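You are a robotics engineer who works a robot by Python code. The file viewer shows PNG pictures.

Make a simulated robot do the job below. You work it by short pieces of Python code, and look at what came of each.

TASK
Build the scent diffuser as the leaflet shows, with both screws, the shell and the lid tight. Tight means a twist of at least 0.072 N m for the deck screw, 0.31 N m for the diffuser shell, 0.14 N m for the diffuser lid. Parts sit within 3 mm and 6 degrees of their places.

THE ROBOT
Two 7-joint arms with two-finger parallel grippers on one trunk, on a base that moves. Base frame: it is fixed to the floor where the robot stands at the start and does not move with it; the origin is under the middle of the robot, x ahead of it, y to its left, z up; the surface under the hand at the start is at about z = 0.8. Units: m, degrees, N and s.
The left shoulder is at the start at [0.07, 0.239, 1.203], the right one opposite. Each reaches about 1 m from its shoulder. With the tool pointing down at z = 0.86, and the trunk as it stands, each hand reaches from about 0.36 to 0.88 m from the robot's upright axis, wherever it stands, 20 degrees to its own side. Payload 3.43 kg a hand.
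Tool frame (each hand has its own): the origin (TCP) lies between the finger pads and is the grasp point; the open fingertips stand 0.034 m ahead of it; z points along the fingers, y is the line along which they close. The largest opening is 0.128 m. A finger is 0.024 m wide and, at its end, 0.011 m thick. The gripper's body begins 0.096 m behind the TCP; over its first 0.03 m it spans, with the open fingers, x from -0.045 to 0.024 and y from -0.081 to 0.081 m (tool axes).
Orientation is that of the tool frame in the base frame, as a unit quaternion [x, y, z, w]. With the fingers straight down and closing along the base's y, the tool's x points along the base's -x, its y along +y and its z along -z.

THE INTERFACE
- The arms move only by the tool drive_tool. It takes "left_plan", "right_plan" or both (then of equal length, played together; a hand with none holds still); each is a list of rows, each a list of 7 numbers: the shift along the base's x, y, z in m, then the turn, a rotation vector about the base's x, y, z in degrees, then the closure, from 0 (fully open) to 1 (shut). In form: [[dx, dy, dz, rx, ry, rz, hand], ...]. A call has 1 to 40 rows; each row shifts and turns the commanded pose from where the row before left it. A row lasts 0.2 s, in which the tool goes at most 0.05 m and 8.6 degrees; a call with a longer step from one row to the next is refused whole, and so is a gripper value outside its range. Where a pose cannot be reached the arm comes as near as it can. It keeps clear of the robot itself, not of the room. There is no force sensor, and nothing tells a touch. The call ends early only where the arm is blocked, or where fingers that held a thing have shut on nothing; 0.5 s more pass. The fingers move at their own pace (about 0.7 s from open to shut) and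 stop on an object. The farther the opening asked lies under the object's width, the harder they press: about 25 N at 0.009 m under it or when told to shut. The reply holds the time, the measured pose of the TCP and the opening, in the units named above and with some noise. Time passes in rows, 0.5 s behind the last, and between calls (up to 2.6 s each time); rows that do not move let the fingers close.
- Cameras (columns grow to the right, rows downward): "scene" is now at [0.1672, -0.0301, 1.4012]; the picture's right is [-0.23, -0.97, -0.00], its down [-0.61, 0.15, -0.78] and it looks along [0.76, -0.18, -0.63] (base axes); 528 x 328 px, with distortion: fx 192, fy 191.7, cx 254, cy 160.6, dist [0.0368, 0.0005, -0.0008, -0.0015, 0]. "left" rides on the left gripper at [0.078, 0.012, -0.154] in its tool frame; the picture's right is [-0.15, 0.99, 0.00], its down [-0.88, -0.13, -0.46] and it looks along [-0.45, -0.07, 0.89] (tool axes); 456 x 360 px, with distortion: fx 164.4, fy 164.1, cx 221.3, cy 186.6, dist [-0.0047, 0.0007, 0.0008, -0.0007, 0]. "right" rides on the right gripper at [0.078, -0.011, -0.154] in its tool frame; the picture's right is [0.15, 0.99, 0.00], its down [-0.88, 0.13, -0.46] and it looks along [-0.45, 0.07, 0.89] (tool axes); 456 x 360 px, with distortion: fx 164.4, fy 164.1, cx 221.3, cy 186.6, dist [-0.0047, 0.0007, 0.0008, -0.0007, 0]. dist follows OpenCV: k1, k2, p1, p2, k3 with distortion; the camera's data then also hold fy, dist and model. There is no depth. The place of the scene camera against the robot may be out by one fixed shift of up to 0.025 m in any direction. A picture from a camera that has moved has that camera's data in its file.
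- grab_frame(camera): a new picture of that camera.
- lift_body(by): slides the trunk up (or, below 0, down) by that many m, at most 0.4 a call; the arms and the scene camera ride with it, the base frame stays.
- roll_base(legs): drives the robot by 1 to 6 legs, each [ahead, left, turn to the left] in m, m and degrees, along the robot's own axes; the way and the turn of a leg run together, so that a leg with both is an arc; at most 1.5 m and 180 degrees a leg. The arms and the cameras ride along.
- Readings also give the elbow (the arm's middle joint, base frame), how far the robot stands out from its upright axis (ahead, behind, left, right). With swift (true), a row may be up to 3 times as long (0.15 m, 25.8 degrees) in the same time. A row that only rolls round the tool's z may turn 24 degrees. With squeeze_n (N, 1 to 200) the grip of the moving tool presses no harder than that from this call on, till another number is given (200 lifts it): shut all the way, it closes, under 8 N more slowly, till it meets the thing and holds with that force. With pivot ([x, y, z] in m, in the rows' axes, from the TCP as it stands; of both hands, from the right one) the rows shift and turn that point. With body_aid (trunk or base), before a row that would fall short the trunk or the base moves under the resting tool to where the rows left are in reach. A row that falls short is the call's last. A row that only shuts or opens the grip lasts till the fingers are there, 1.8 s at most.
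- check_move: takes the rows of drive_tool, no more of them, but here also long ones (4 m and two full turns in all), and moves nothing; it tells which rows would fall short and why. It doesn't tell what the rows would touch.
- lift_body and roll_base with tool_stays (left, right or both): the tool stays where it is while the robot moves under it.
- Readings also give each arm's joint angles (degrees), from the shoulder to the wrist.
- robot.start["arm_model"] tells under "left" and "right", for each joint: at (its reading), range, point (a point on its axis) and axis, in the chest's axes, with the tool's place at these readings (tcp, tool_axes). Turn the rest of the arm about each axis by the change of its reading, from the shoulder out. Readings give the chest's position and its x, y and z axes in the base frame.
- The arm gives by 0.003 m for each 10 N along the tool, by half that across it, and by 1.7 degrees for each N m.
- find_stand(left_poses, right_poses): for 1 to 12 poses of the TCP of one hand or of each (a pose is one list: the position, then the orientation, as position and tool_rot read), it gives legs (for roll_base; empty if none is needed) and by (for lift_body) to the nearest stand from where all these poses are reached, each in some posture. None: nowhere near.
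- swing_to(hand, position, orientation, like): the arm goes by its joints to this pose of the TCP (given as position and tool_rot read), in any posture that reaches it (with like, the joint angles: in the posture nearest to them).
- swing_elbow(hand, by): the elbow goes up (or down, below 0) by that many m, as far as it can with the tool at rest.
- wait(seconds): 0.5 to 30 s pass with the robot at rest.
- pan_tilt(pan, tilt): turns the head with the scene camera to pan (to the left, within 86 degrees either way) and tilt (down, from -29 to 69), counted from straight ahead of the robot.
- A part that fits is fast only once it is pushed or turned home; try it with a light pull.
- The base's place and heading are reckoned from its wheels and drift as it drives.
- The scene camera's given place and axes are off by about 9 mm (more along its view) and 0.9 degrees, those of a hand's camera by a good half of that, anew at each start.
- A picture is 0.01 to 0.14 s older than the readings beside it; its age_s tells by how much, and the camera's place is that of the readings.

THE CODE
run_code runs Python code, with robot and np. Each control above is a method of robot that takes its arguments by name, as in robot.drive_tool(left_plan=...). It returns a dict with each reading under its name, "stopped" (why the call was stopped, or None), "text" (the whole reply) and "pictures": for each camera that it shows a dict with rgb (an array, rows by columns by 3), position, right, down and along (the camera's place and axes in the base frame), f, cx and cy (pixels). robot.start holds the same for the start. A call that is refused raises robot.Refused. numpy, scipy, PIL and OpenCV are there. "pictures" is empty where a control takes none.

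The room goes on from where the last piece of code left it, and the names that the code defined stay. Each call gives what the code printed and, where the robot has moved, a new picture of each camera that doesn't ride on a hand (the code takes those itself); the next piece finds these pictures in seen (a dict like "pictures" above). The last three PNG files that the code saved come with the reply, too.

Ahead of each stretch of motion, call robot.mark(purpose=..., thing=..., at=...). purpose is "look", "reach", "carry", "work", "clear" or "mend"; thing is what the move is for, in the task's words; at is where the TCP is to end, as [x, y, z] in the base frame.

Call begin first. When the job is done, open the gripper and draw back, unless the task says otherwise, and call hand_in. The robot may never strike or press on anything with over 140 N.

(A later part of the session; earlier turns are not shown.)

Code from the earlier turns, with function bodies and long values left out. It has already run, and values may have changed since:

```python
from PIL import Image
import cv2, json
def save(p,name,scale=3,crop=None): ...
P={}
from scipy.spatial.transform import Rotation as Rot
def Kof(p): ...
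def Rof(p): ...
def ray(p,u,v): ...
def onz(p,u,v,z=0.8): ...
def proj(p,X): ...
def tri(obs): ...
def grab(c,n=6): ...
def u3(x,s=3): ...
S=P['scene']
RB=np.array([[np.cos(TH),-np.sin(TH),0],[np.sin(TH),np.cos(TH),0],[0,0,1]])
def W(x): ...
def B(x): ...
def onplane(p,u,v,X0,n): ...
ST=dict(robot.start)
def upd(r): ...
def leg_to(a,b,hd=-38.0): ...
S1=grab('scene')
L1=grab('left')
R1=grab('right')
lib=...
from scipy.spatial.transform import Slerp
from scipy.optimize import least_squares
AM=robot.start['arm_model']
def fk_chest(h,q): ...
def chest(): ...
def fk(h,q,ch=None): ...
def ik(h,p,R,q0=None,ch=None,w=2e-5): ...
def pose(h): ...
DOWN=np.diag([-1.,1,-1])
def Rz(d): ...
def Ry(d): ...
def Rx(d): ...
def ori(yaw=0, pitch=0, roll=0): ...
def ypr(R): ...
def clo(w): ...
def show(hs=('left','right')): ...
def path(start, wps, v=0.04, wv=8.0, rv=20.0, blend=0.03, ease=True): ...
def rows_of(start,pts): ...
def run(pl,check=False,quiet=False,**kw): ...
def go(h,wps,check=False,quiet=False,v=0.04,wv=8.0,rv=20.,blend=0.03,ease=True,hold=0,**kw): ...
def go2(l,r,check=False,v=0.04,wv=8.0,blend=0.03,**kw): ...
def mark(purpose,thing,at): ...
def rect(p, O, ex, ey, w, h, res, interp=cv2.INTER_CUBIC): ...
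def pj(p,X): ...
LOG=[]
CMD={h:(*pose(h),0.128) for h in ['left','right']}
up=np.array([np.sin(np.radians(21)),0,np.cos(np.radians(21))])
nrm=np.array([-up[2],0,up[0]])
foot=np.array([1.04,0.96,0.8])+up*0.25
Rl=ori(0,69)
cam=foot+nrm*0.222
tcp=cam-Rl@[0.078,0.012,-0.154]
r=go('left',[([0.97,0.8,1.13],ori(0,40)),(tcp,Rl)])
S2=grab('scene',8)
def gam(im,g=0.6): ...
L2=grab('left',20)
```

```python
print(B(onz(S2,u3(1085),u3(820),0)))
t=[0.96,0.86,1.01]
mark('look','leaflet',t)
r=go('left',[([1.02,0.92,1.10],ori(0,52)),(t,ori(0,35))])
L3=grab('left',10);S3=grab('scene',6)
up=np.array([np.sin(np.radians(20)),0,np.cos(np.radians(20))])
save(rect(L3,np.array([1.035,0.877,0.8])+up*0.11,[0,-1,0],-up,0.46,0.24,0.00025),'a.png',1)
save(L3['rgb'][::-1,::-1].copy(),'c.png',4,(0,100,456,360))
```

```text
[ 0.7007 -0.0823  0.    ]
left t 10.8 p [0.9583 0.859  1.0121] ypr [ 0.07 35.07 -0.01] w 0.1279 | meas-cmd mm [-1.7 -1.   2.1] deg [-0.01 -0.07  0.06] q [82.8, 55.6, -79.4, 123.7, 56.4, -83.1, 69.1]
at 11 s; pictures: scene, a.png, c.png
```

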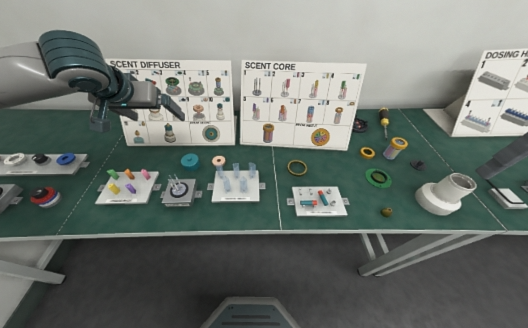

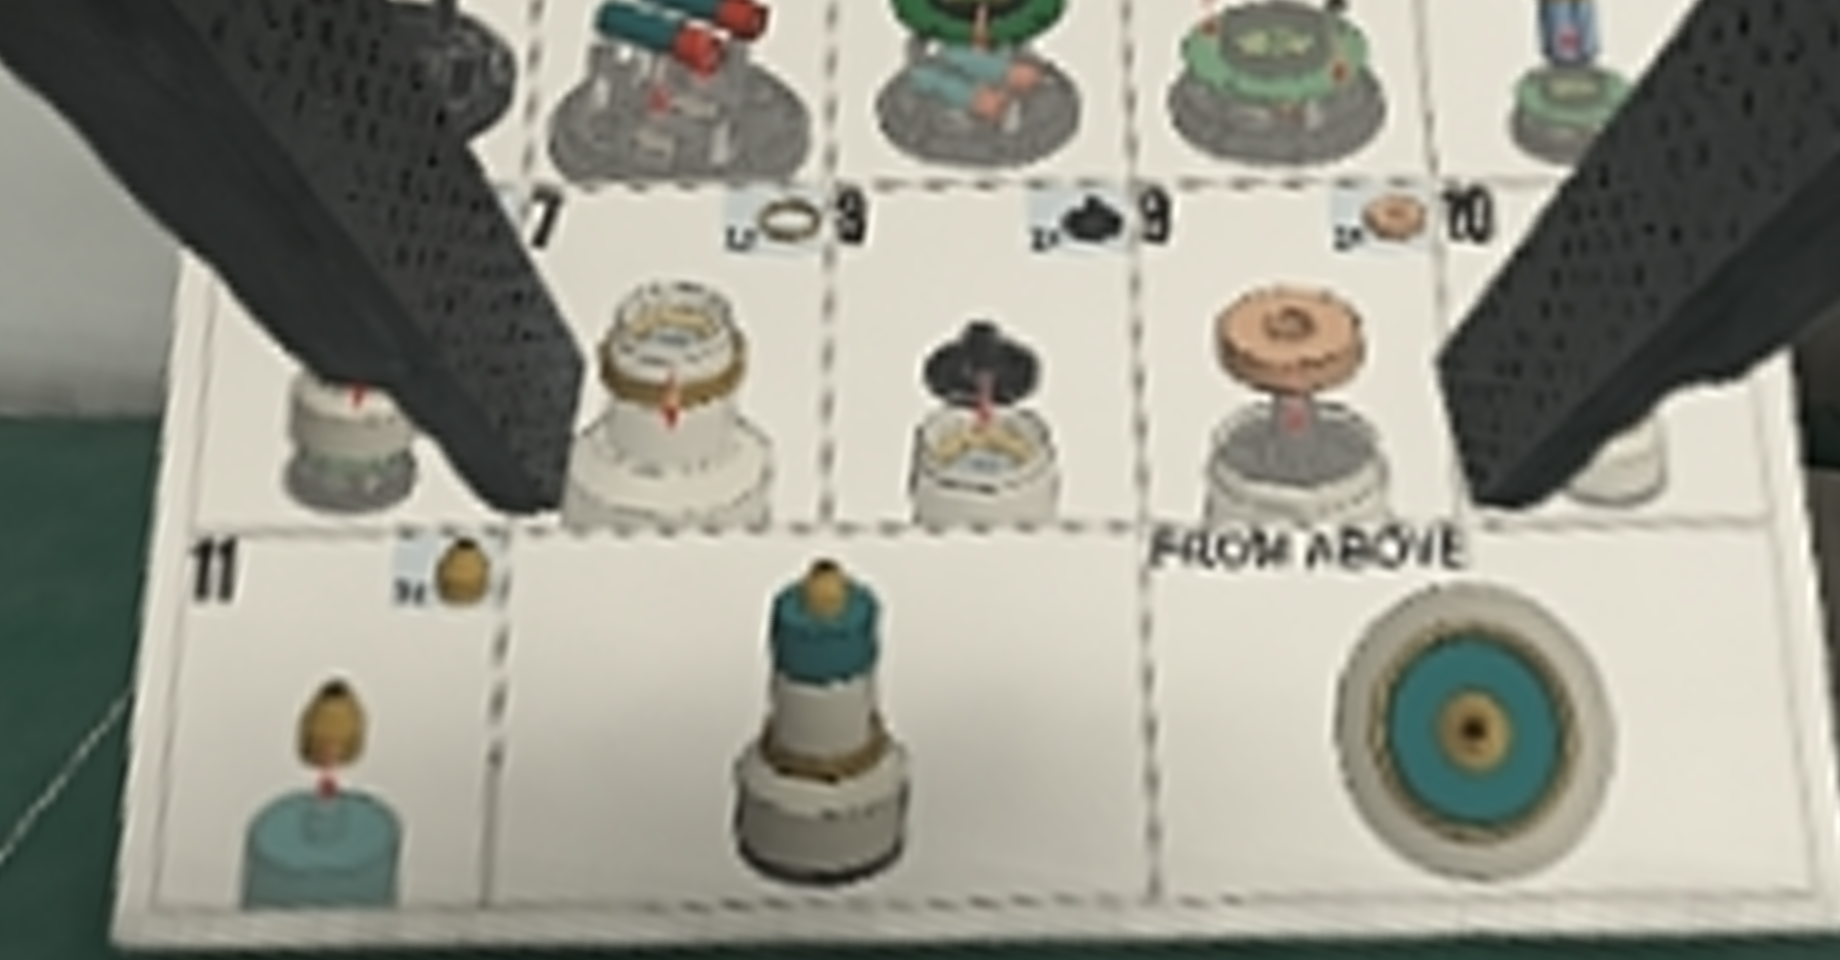

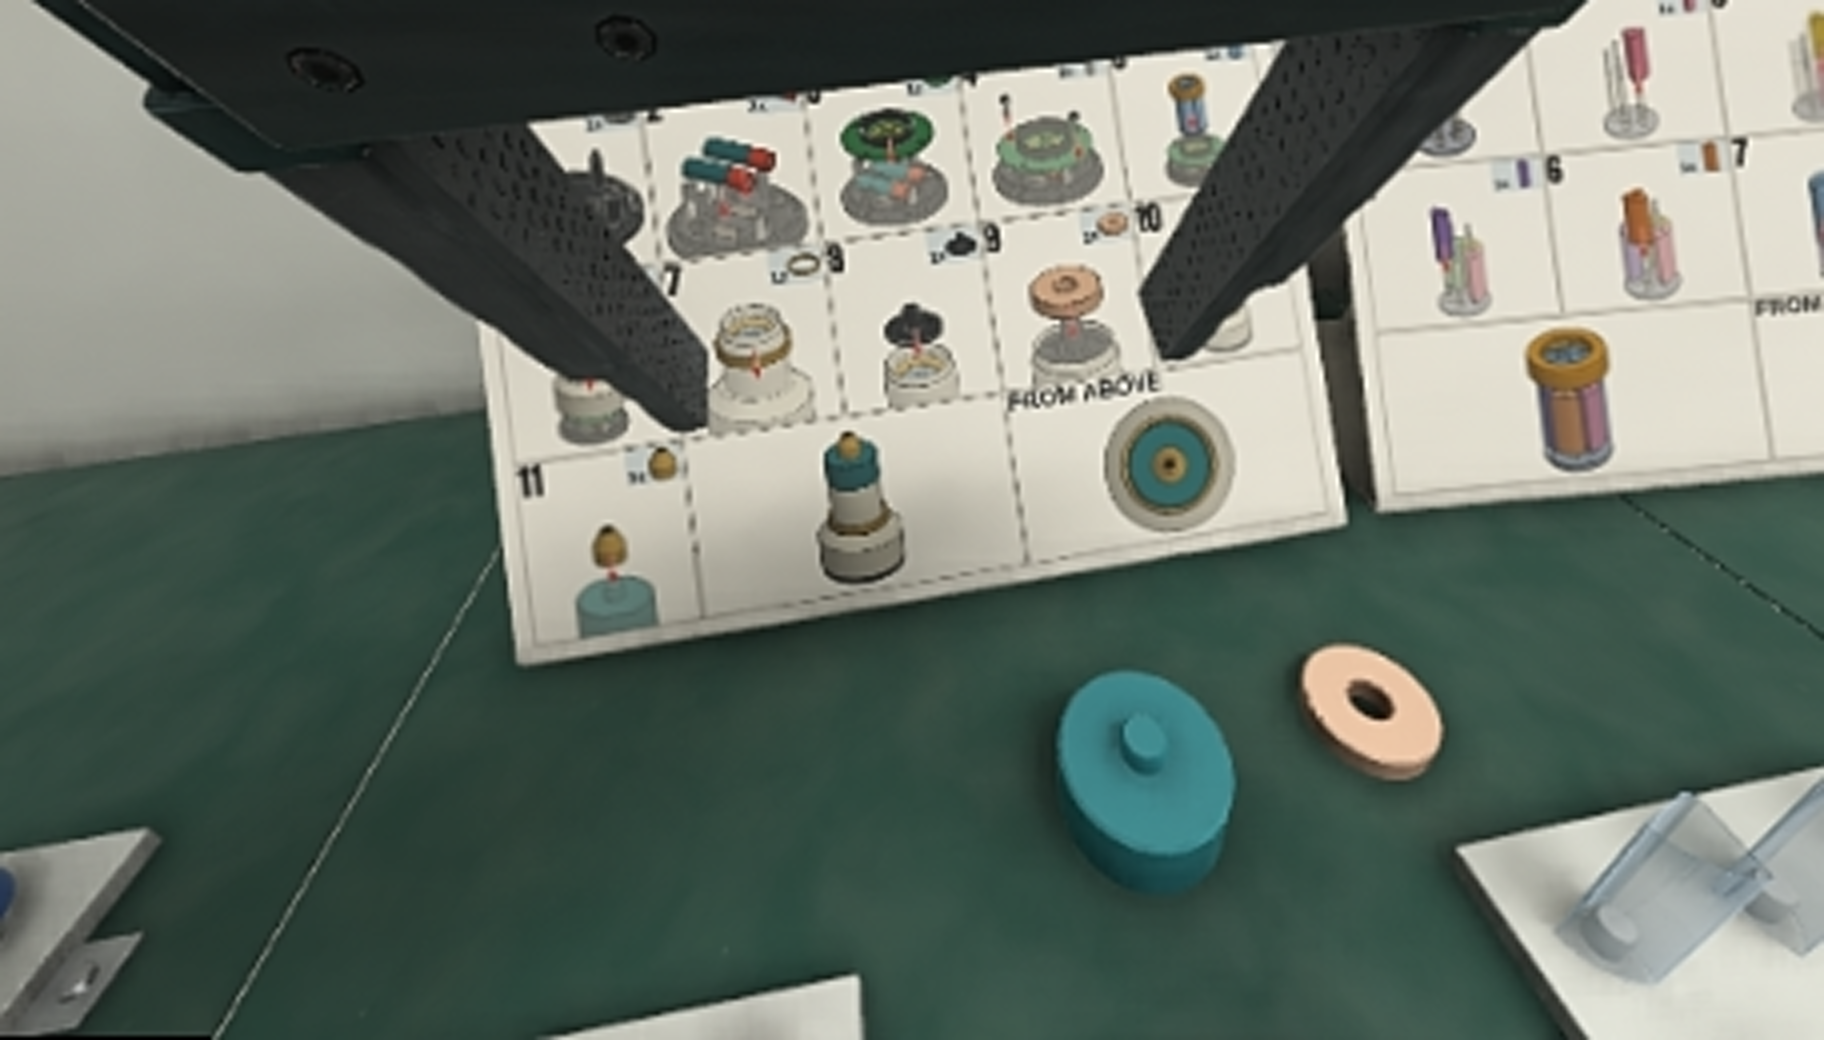

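```python
def bz(p,u,v,z=0.8): return B(onz(p,u,v,z))
for n,(u,v,z) in dict(base=(1076,378,.81),sdtip=(1157,420,.803),sdneck=(1152,372,.813),sdend=(1150,326,.814),leafR=(1040,453,.8),leafL=(721,435,.8),core=(1167,468,.8),oring=(1101,458,.81),disc=(1252,497,.803),deck=(1133,536,.802),noz=(1155,642,.8),shell=(1305,598,.8),ring=(891,505,.806),lid=(571,482,.835),pad=(657,484,.808)).items(): print(n,bz(S2,u3(u),u3(v),z))
print(tri([(S2,u3(1157),u3(420)),(L1,u3(196),u3(623))]))
d=[]
for q4 in range(2,60,4):
    p,R,pts=fk_chest('right',[0,0,0,q4,0,0,0]); d.append((q4,round(np.linalg.norm(pts[5]-pts[1]),3)))
print(d)
def P7(p,R): return [float(x) for x in np.r_[W(p),Rot.from_matrix(RB@R).as_quat()]]
r=robot.find_stand(left_poses=[P7([0.94,0.81,0.84],ori(0)),P7([0.77,0.40,0.84],ori(-90)),P7([0.905,0.285,0.85],ori(0)),P7([0.905,0.285,1.05],ori(0)),P7([0.875,0.15,0.84],ori(0))],right_poses=[P7([1.19,0.02,0.836],ori(0)),P7([0.745,0.18,0.84],ori(0)),P7([0.78,0.0,0.9],ori(0)),P7([0.89,0.27,0.825],ori(35,65))])
print(r['text'])
```

```text
base [1.1436 0.1042 0.81  ]
sdtip [1.058  0.0197 0.803 ]
sdneck [ 1.1498 -0.0092  0.813 ]
sdend [ 1.2623 -0.0555  0.814 ]
leafR [1.0022 0.2002 0.8   ]
leafL [1.047  0.6353 0.8   ]
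core [0.9711 0.0447 0.8   ]
oring [0.9821 0.1306 0.81  ]
disc [ 0.9182 -0.0326  0.803 ]
deck [0.8631 0.1364 0.802 ]
noz [0.7305 0.1707 0.8   ]
shell [ 0.7797 -0.0125  0.8   ]
ring [0.913  0.4183 0.806 ]
lid [0.9353 0.8143 0.835 ]
pad [0.9523 0.7149 0.808 ]
(array([ 0.8464, -0.6346,  0.8   ]), [array([-0.7,  0.6]), array([-1. ,  0.7])])
[(2, np.float64(0.766)), (6, np.float64(0.767)), (10, np.float64(0.768)), (14, np.float64(0.767)), (18, np.float64(0.766)), (22, np.float64(0.764)), (26, np.float64(0.76)), (30, np.float64(0.756)), (34, np.float64(0.751)), (38, np.float64(0.745)), (42, np.float64(0.738)), (46, np.float64(0.731)), (50, np.float64(0.722)), (54, np.float64(0.712)), (58, np.float64(0.702))]
legs: [[0.375, -0.15, 0.0], [0.0, 0.0, -15.0]]
by: 0.2
at 11 s; pictures: scene
```

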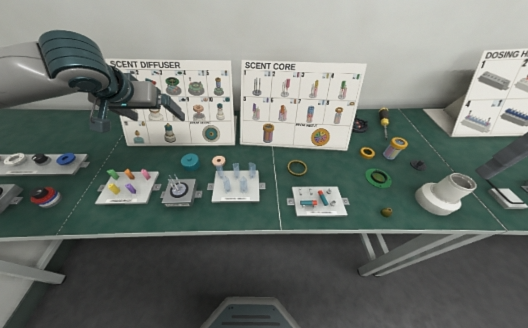

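```python
def ikbest(h,p,R,ch=None,n=8,seed=0):
    rg=np.array(AM[h]['range']); rng=np.random.default_rng(seed); best=None
    mid=rg.mean(1);half=(rg[:,1]-rg[:,0])/2
    for i in range(n):
        q0=np.array(ST[h+'_joint angles']) if i==0 else mid+half*rng.uniform(-.7,.7,7)
        def f(q):
            pp,RR,_=fk(h,q,ch); return np.r_[pp-p,0.3*Rot.from_matrix(RR@R.T).as_rotvec(),0.002*((q-mid)/half)**4]
        s=least_squares(f,np.clip(q0,rg[:,0]+1,rg[:,1]-1),bounds=(rg[:,0],rg[:,1]),max_nfev=60)
        if best is None or s.cost<best.cost: best=s
    return np.round(best.x),round(np.linalg.norm(best.fun[:6]),4),fk(h,best.x,ch)[2][3]
tests=[('left',[0.94,0.81,0.84],ori(0)),('left',[0.77,0.40,0.84],ori(-90)),('left',[0.9,0.28,0.85],ori(0)),('left',[0.9,0.28,1.05],ori(0)),('left',[0.863,0.136,0.84],ori(0)),('left',[0.73,0.17,0.84],ori(0)),('left',[0.92,-0.03,0.84],ori(-30)),('right',[1.19,-0.025,0.836],ori(-20)),('right',[0.73,0.17,0.84],ori(0)),('right',[0.78,-0.01,0.9],ori(0)),('right',[0.89,0.27,0.825],ori(35,65)),('right',[1.144,0.104,0.836],ori(50,0))]
for st in [(0.40,0.25,1.2)]:
    for h,p,R in tests: print(st,h,p,ikbest(h,np.array(p),R,(np.array(st),np.eye(3)),n=1))
```

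```text
(0.4, 0.25, 1.2) left [0.94, 0.81, 0.84] (array([ 72.,  72., -85.,  92.,  84., -78.,  20.]), np.float64(0.0), array([0.6201, 0.8901, 1.1511]))
(0.4, 0.25, 1.2) left [0.77, 0.4, 0.84] (array([  80.,   38., -105.,  139.,   69.,  -82.,   13.]), np.float64(0.0), array([0.8171, 0.7301, 1.1327]))
(0.4, 0.25, 1.2) left [0.9, 0.28, 0.85] (array([  85.,   20., -102.,  110.,   81.,  -79.,   92.]), np.float64(0.0), array([0.8766, 0.6099, 1.1566]))
(0.4, 0.25, 1.2) left [0.9, 0.28, 1.05] (array([ 109.,   20., -100.,  111.,  106.,  -81.,   88.]), np.float64(0.0), array([0.8564, 0.6121, 1.3325]))
(0.4, 0.25, 1.2) left [0.863, 0.136, 0.84] (array([  82.,    1., -101.,  100.,   81.,  -80.,  100.]), np.float64(0.0), array([0.8903, 0.4671, 1.1391]))
(0.4, 0.25, 1.2) left [0.73, 0.17, 0.84] (array([  81.,    1., -104.,  122.,   75.,  -83.,  124.]), np.float64(0.0), array([0.8884, 0.4642, 1.1278]))
(0.4, 0.25, 1.2) left [0.92, -0.03, 0.84] (array([ 77., -23., -94.,  58.,  79., -85.,  51.]), np.float64(0.0), array([0.8378, 0.2961, 1.1118]))
(0.4, 0.25, 1.2) right [1.19, -0.025, 0.836] (array([-66., 147.,  33.,  86., 118., -40.,  53.]), np.float64(0.1294), array([ 0.8134, -0.2049,  1.3278]))
(0.4, 0.25, 1.2) right [0.73, 0.17, 0.84] (array([  80.,   25., -107.,  140.,   68.,  -84.,  118.]), np.float64(0.0), array([ 0.861 , -0.1376,  1.1261]))
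(0.4, 0.25, 1.2) right [0.78, -0.01, 0.9] (array([-58., 136.,  33., 142.,  78., -52.,  91.]), np.float64(0.0), array([ 0.7522, -0.2699,  1.3506]))
(0.4, 0.25, 1.2) right [0.89, 0.27, 0.825] (array([ 10.,  22., -51., 129.,  -6., -57.,  30.]), np.float64(0.0), array([ 0.5579, -0.1276,  0.8058]))
(0.4, 0.25, 1.2) right [1.144, 0.104, 0.836] (array([-66., 147.,  41.,  98., 107., -40.,   1.]), np.float64(0.1547), array([ 0.8141, -0.202 ,  1.331 ]))
at 11 s; pictures: none, as the robot has not moved
```

```python
print(B([*ST['robot x, y, heading'][:2],0]))
mark('reach','cell',[0.80,0.40,0.97])
r=go('left',[([0.72,0.75,0.97],ori(-90))])
L4=grab('left',8);S4=grab('scene',6);R4=grab('right',8)
lg=leg_to(0.40,0.25);print(lg)
r=upd(robot.roll_base(legs=[lg]));print(r['text'])
CMD={h:(*pose(h),0.128) for h in ['left','right']};show()
L5=grab('left',10);S5=grab('scene',10);R5=grab('right',8)
save(S5,'a.png',3);save(L5,'b.png',4,(0,0,456,260));save(L5,'c.png',12,(160,90,290,210))
```

```text
[0.3173 0.5918 0.    ]
left t 14.0 p [0.7187 0.7501 0.9688] ypr [-90.15  -0.15  -0.05] w 0.1279 | meas-cmd mm [-1.3  0.1 -1.2] deg [ 0.15  0.05 -0.15] q [88.5, 42.3, -87.2, 140.7, 90.6, -92.0, 9.3]
[0.08596908526409966, -0.34100905424142786, 1.1000000000000014]
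t: 16.7
left_position: [0.8756, -0.1689, 0.9698]
left_tool_rot: [0.897, 0.443, -0.001, -0.001]
left_width: 0.1279
left_joint angles: [88.5, 42.2, -87.2, 140.6, 90.7, -92.0, 9.4]
left_elbow: [1.0963, 0.0875, 1.1967]
right_position: [0.4516, -0.7526, 1.0461]
right_tool_rot: [0.328, 0.945, 0.002, -0.001]
right_width: 0.1278
right_joint angles: [1.3, 102.2, 1.1, 113.7, 102.2, -87.2, 23.4]
right_elbow: [0.1324, -0.6326, 1.2938]
trunk travel left (down, up): [-0.682, 0.258]
robot x, y, heading: [0.4629, -0.0527, -38.0]
stands out: [0.481, 0.299, 0.571, 0.738]
chest position: [0.4641, -0.0575, 1.2017]
chest axes: [[0.7845, -0.6201, -0.0031], [0.6201, 0.7845, 0.0019], [0.0013, -0.0034, 1.0]]
head pan, tilt: [-0.1, 50.1]
left t 16.7 p [0.794  0.406  0.9698] ypr [-89.43   0.05  -0.15] w 0.1279 | meas-cmd mm [0. 0. 0.] deg [0. 0. 0.] q [88.5, 42.2, -87.2, 140.6, 90.7, -92.0, 9.4]
right t 16.7 p [ 0.8192 -0.315   1.0461] ypr [-0.28 -0.18  0.18] w 0.1278 | meas-cmd mm [0. 0. 0.] deg [0. 0. 0.] q [1.3, 102.2, 1.1, 113.7, 102.2, -87.2, 23.4]
at 17 s; pictures: scene, a.png, b.png, c.png
```

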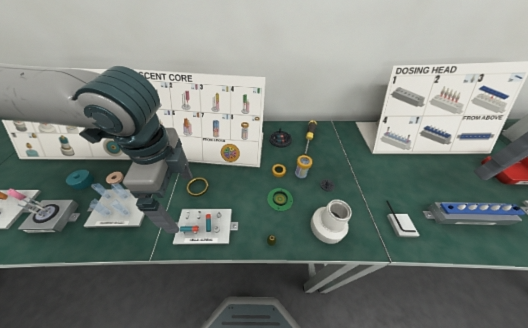

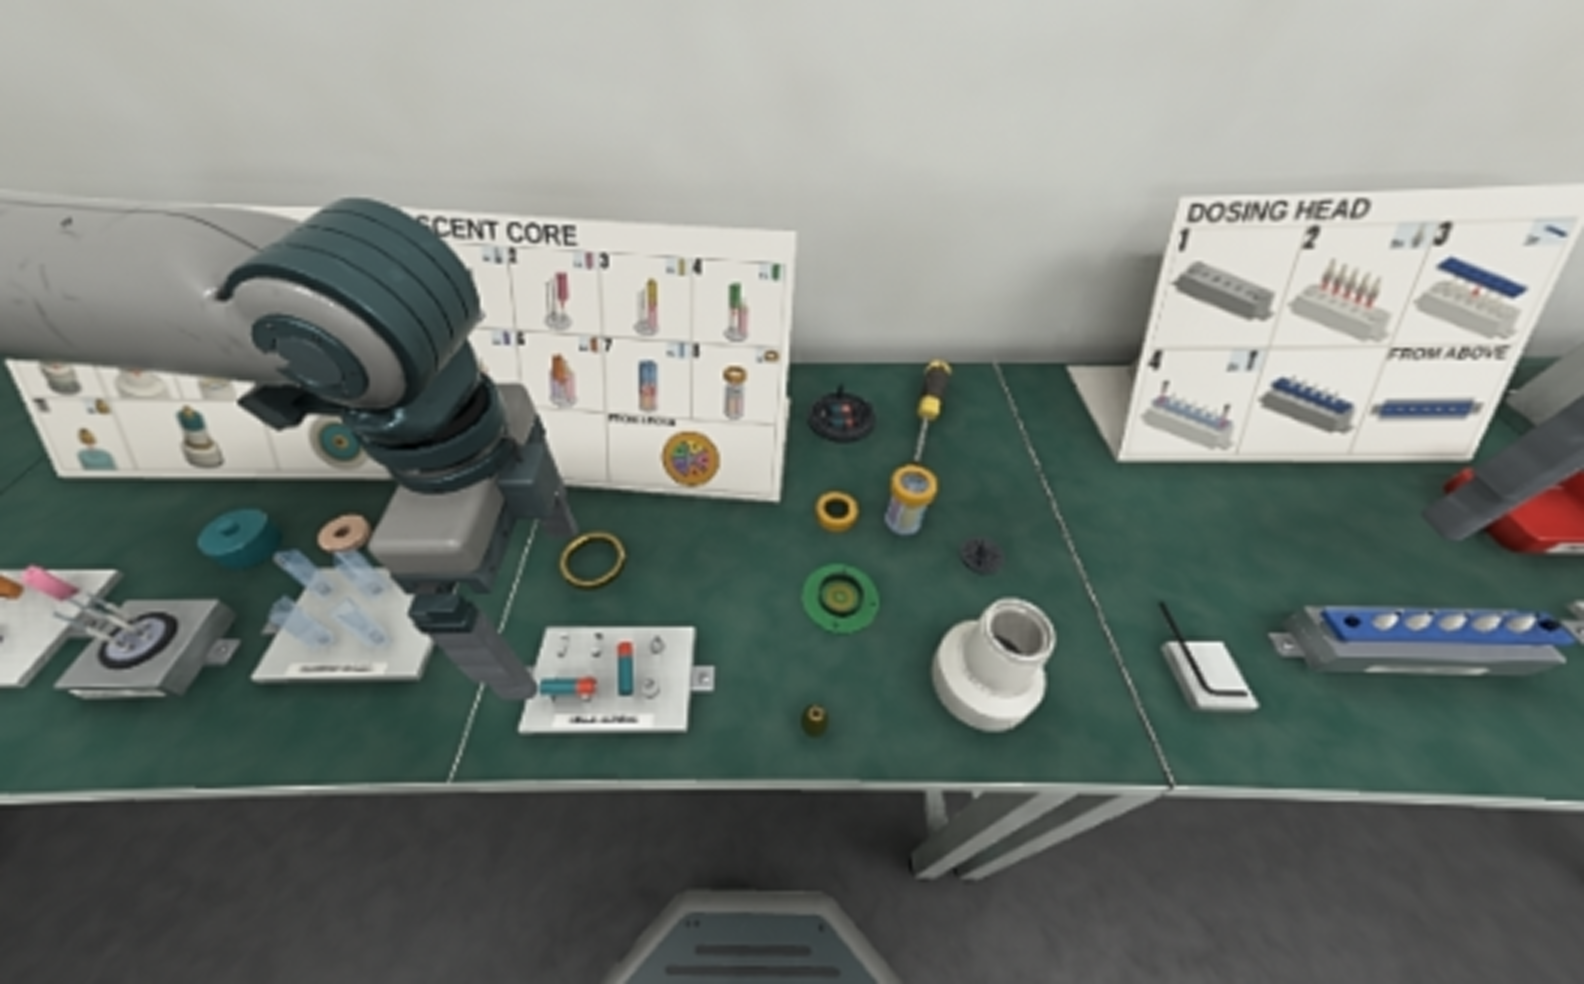

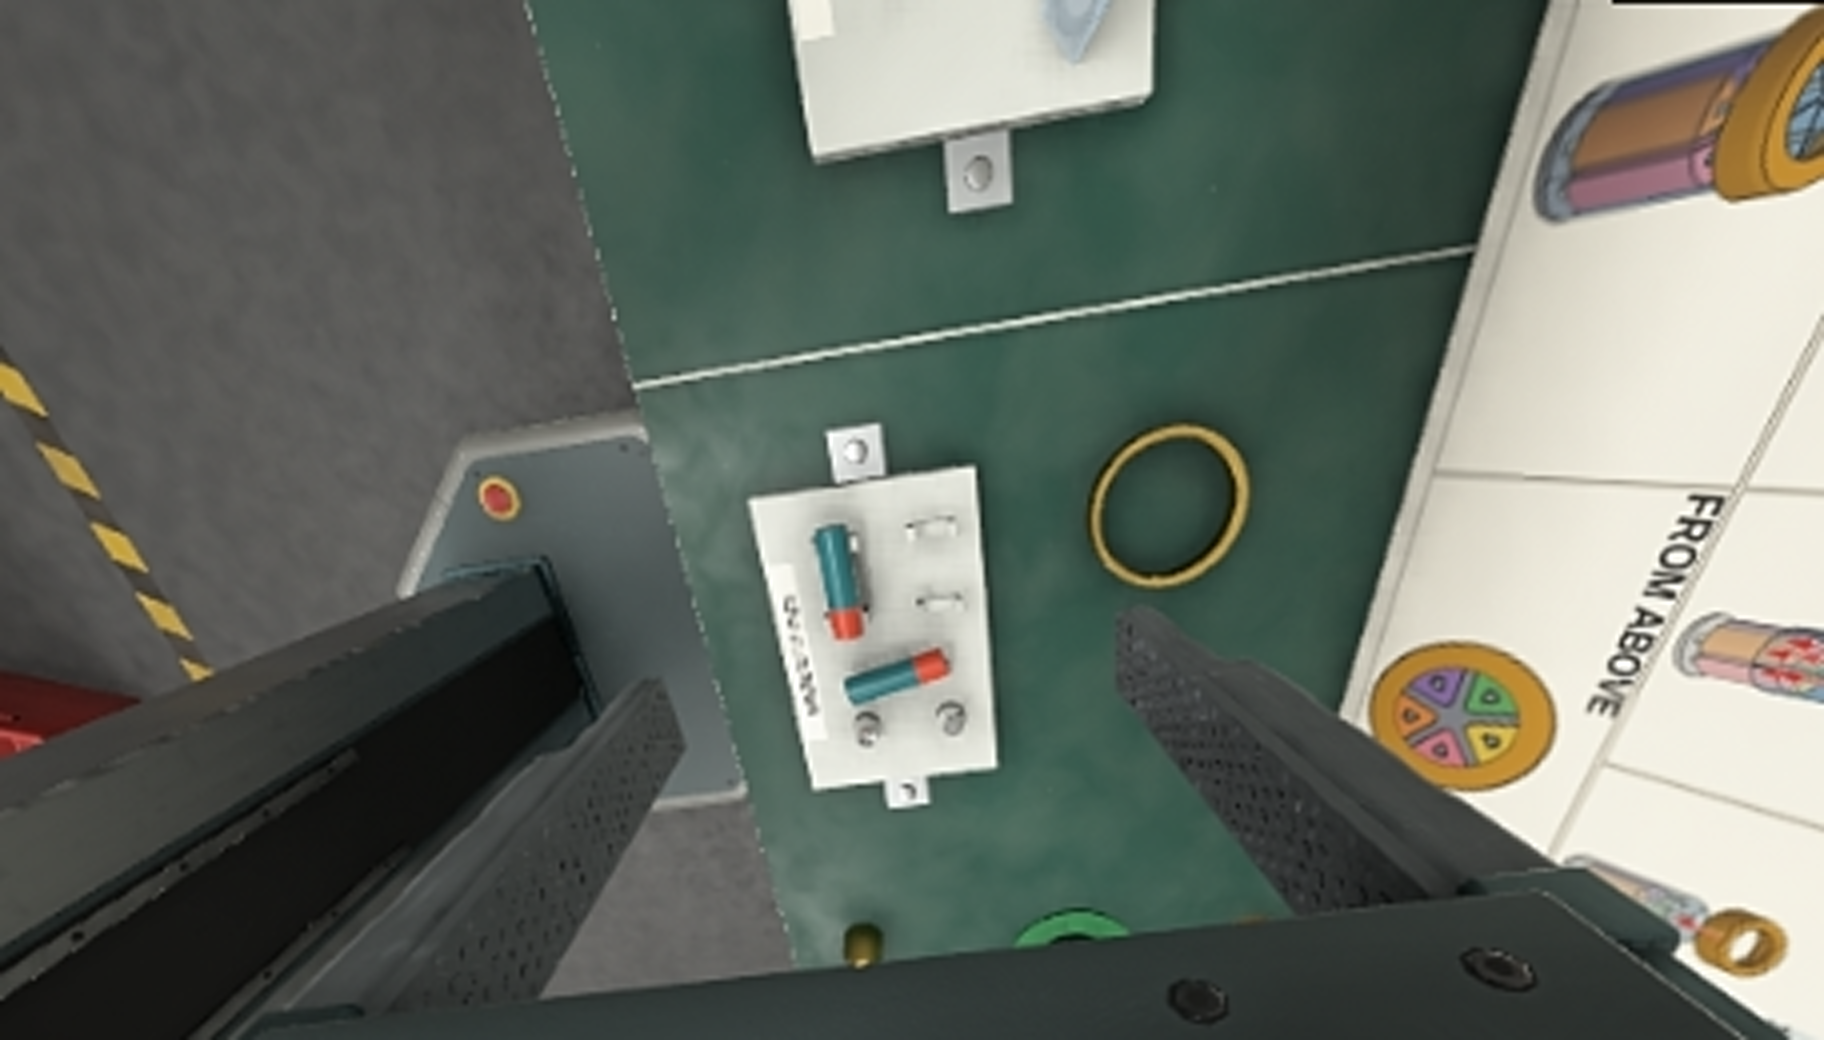

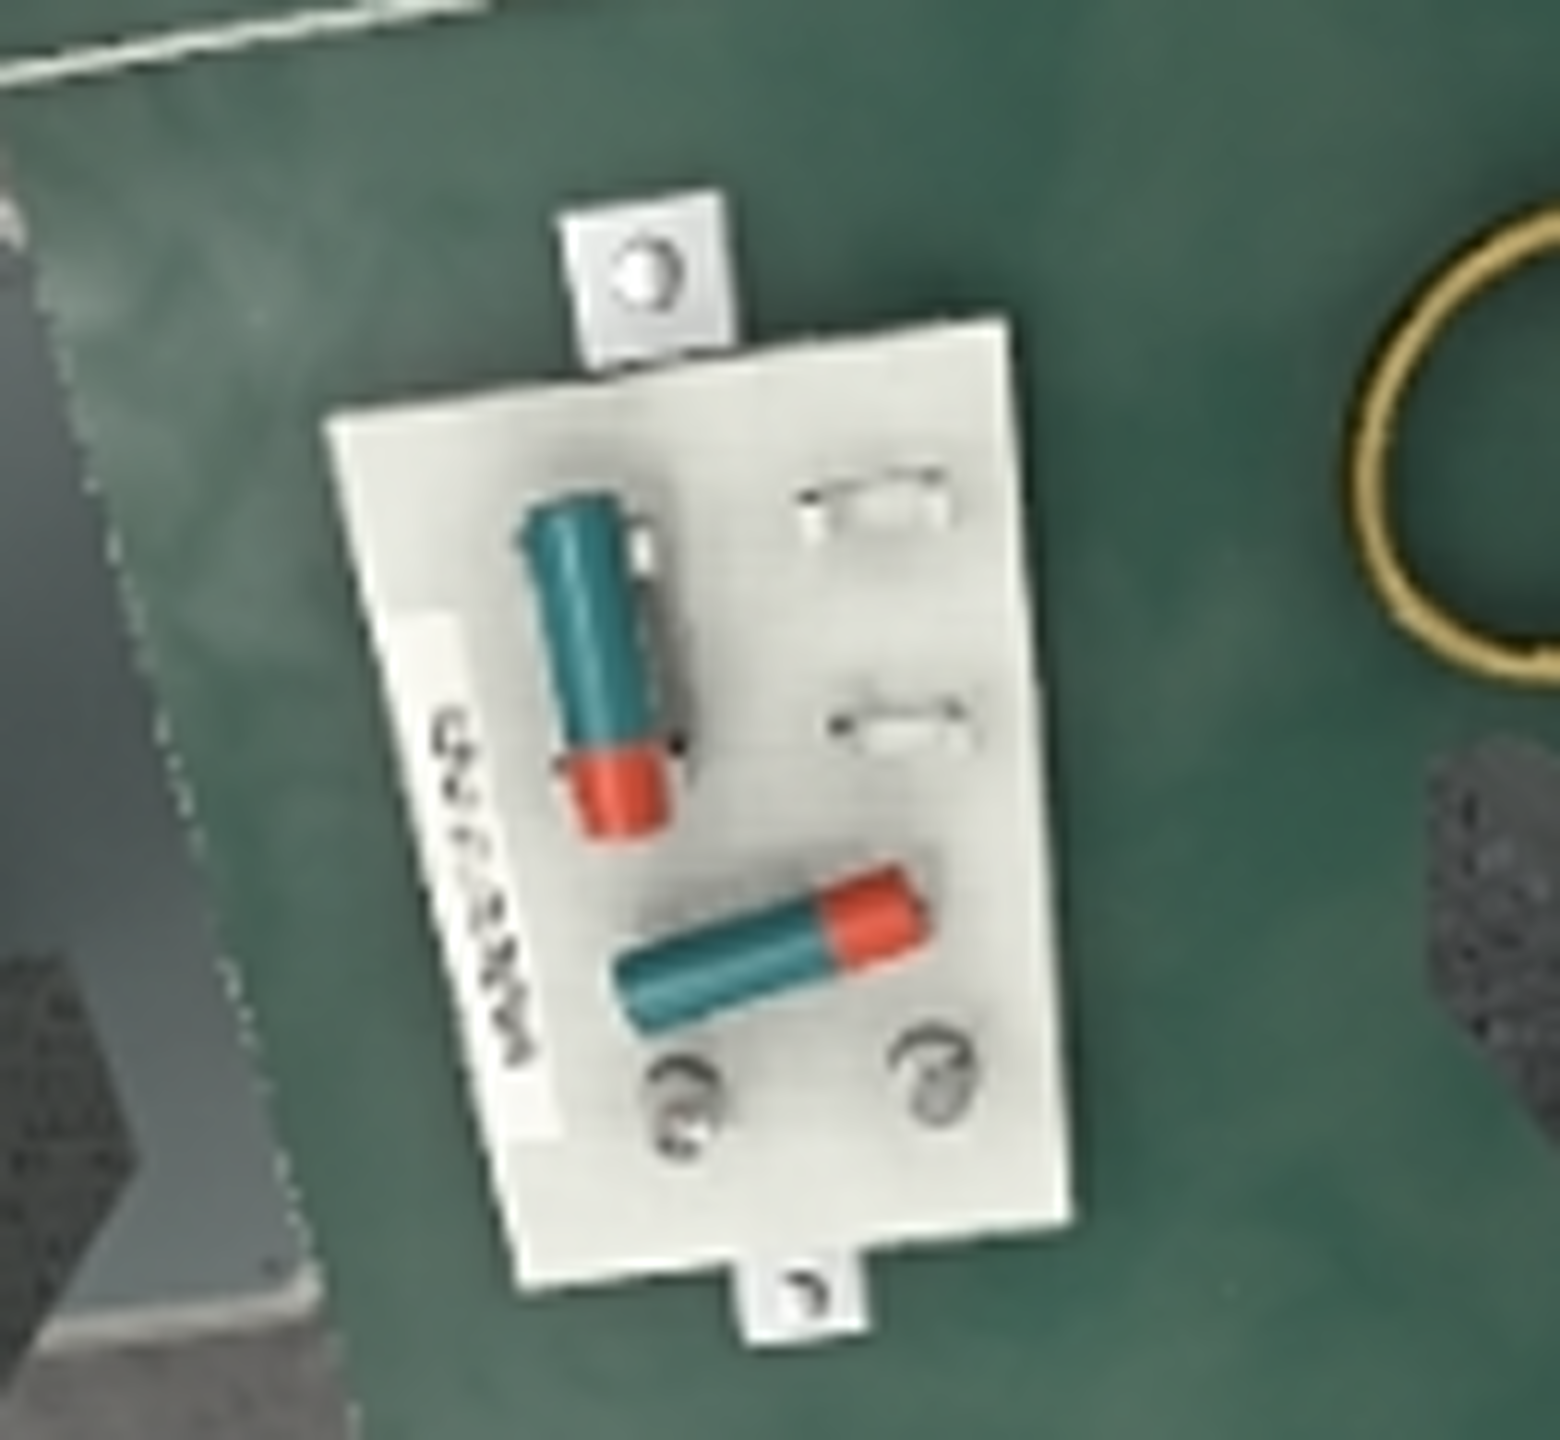

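```python
def view(p,X,size=0.1,n=600,interp=cv2.INTER_CUBIC):
    # upright virtual camera aimed at bench point X
    X=np.array(X,float); d=X-B(p['position']); d/=np.linalg.norm(d)
    ex=np.cross(d,[0,0,1.]); ex/=np.linalg.norm(ex); ey=np.cross(d,ex)
    return rect(p,X,ex,ey,size,size,size/n,interp)
def tile(ims,name,cols=3):
    ims=list(ims)
    while len(ims)%cols: ims.append(np.zeros_like(ims[0]))
    Image.fromarray(np.vstack([np.hstack(ims[i:i+cols]) for i in range(0,len(ims),cols)])).save(name)
tile([view(p,[0.77,0.385,0.82],0.13) for p in [P['left'],L1,R1,L4,S2,S5]],'a.png')
tile([gam(view(p,[1.144,0.104,0.81],0.14)) for p in [S,S2,S5]]+[view(p,[1.14,0.0,0.81],0.24) for p in [L1,S2,S5]],'b.png')
tile([view(p,[0.78,-0.012,0.85],0.2) for p in [P['left'],S,S2,S5,R1,R5]],'c.png')
```

```text
at 17 s; pictures: a.png, b.png, c.png
```

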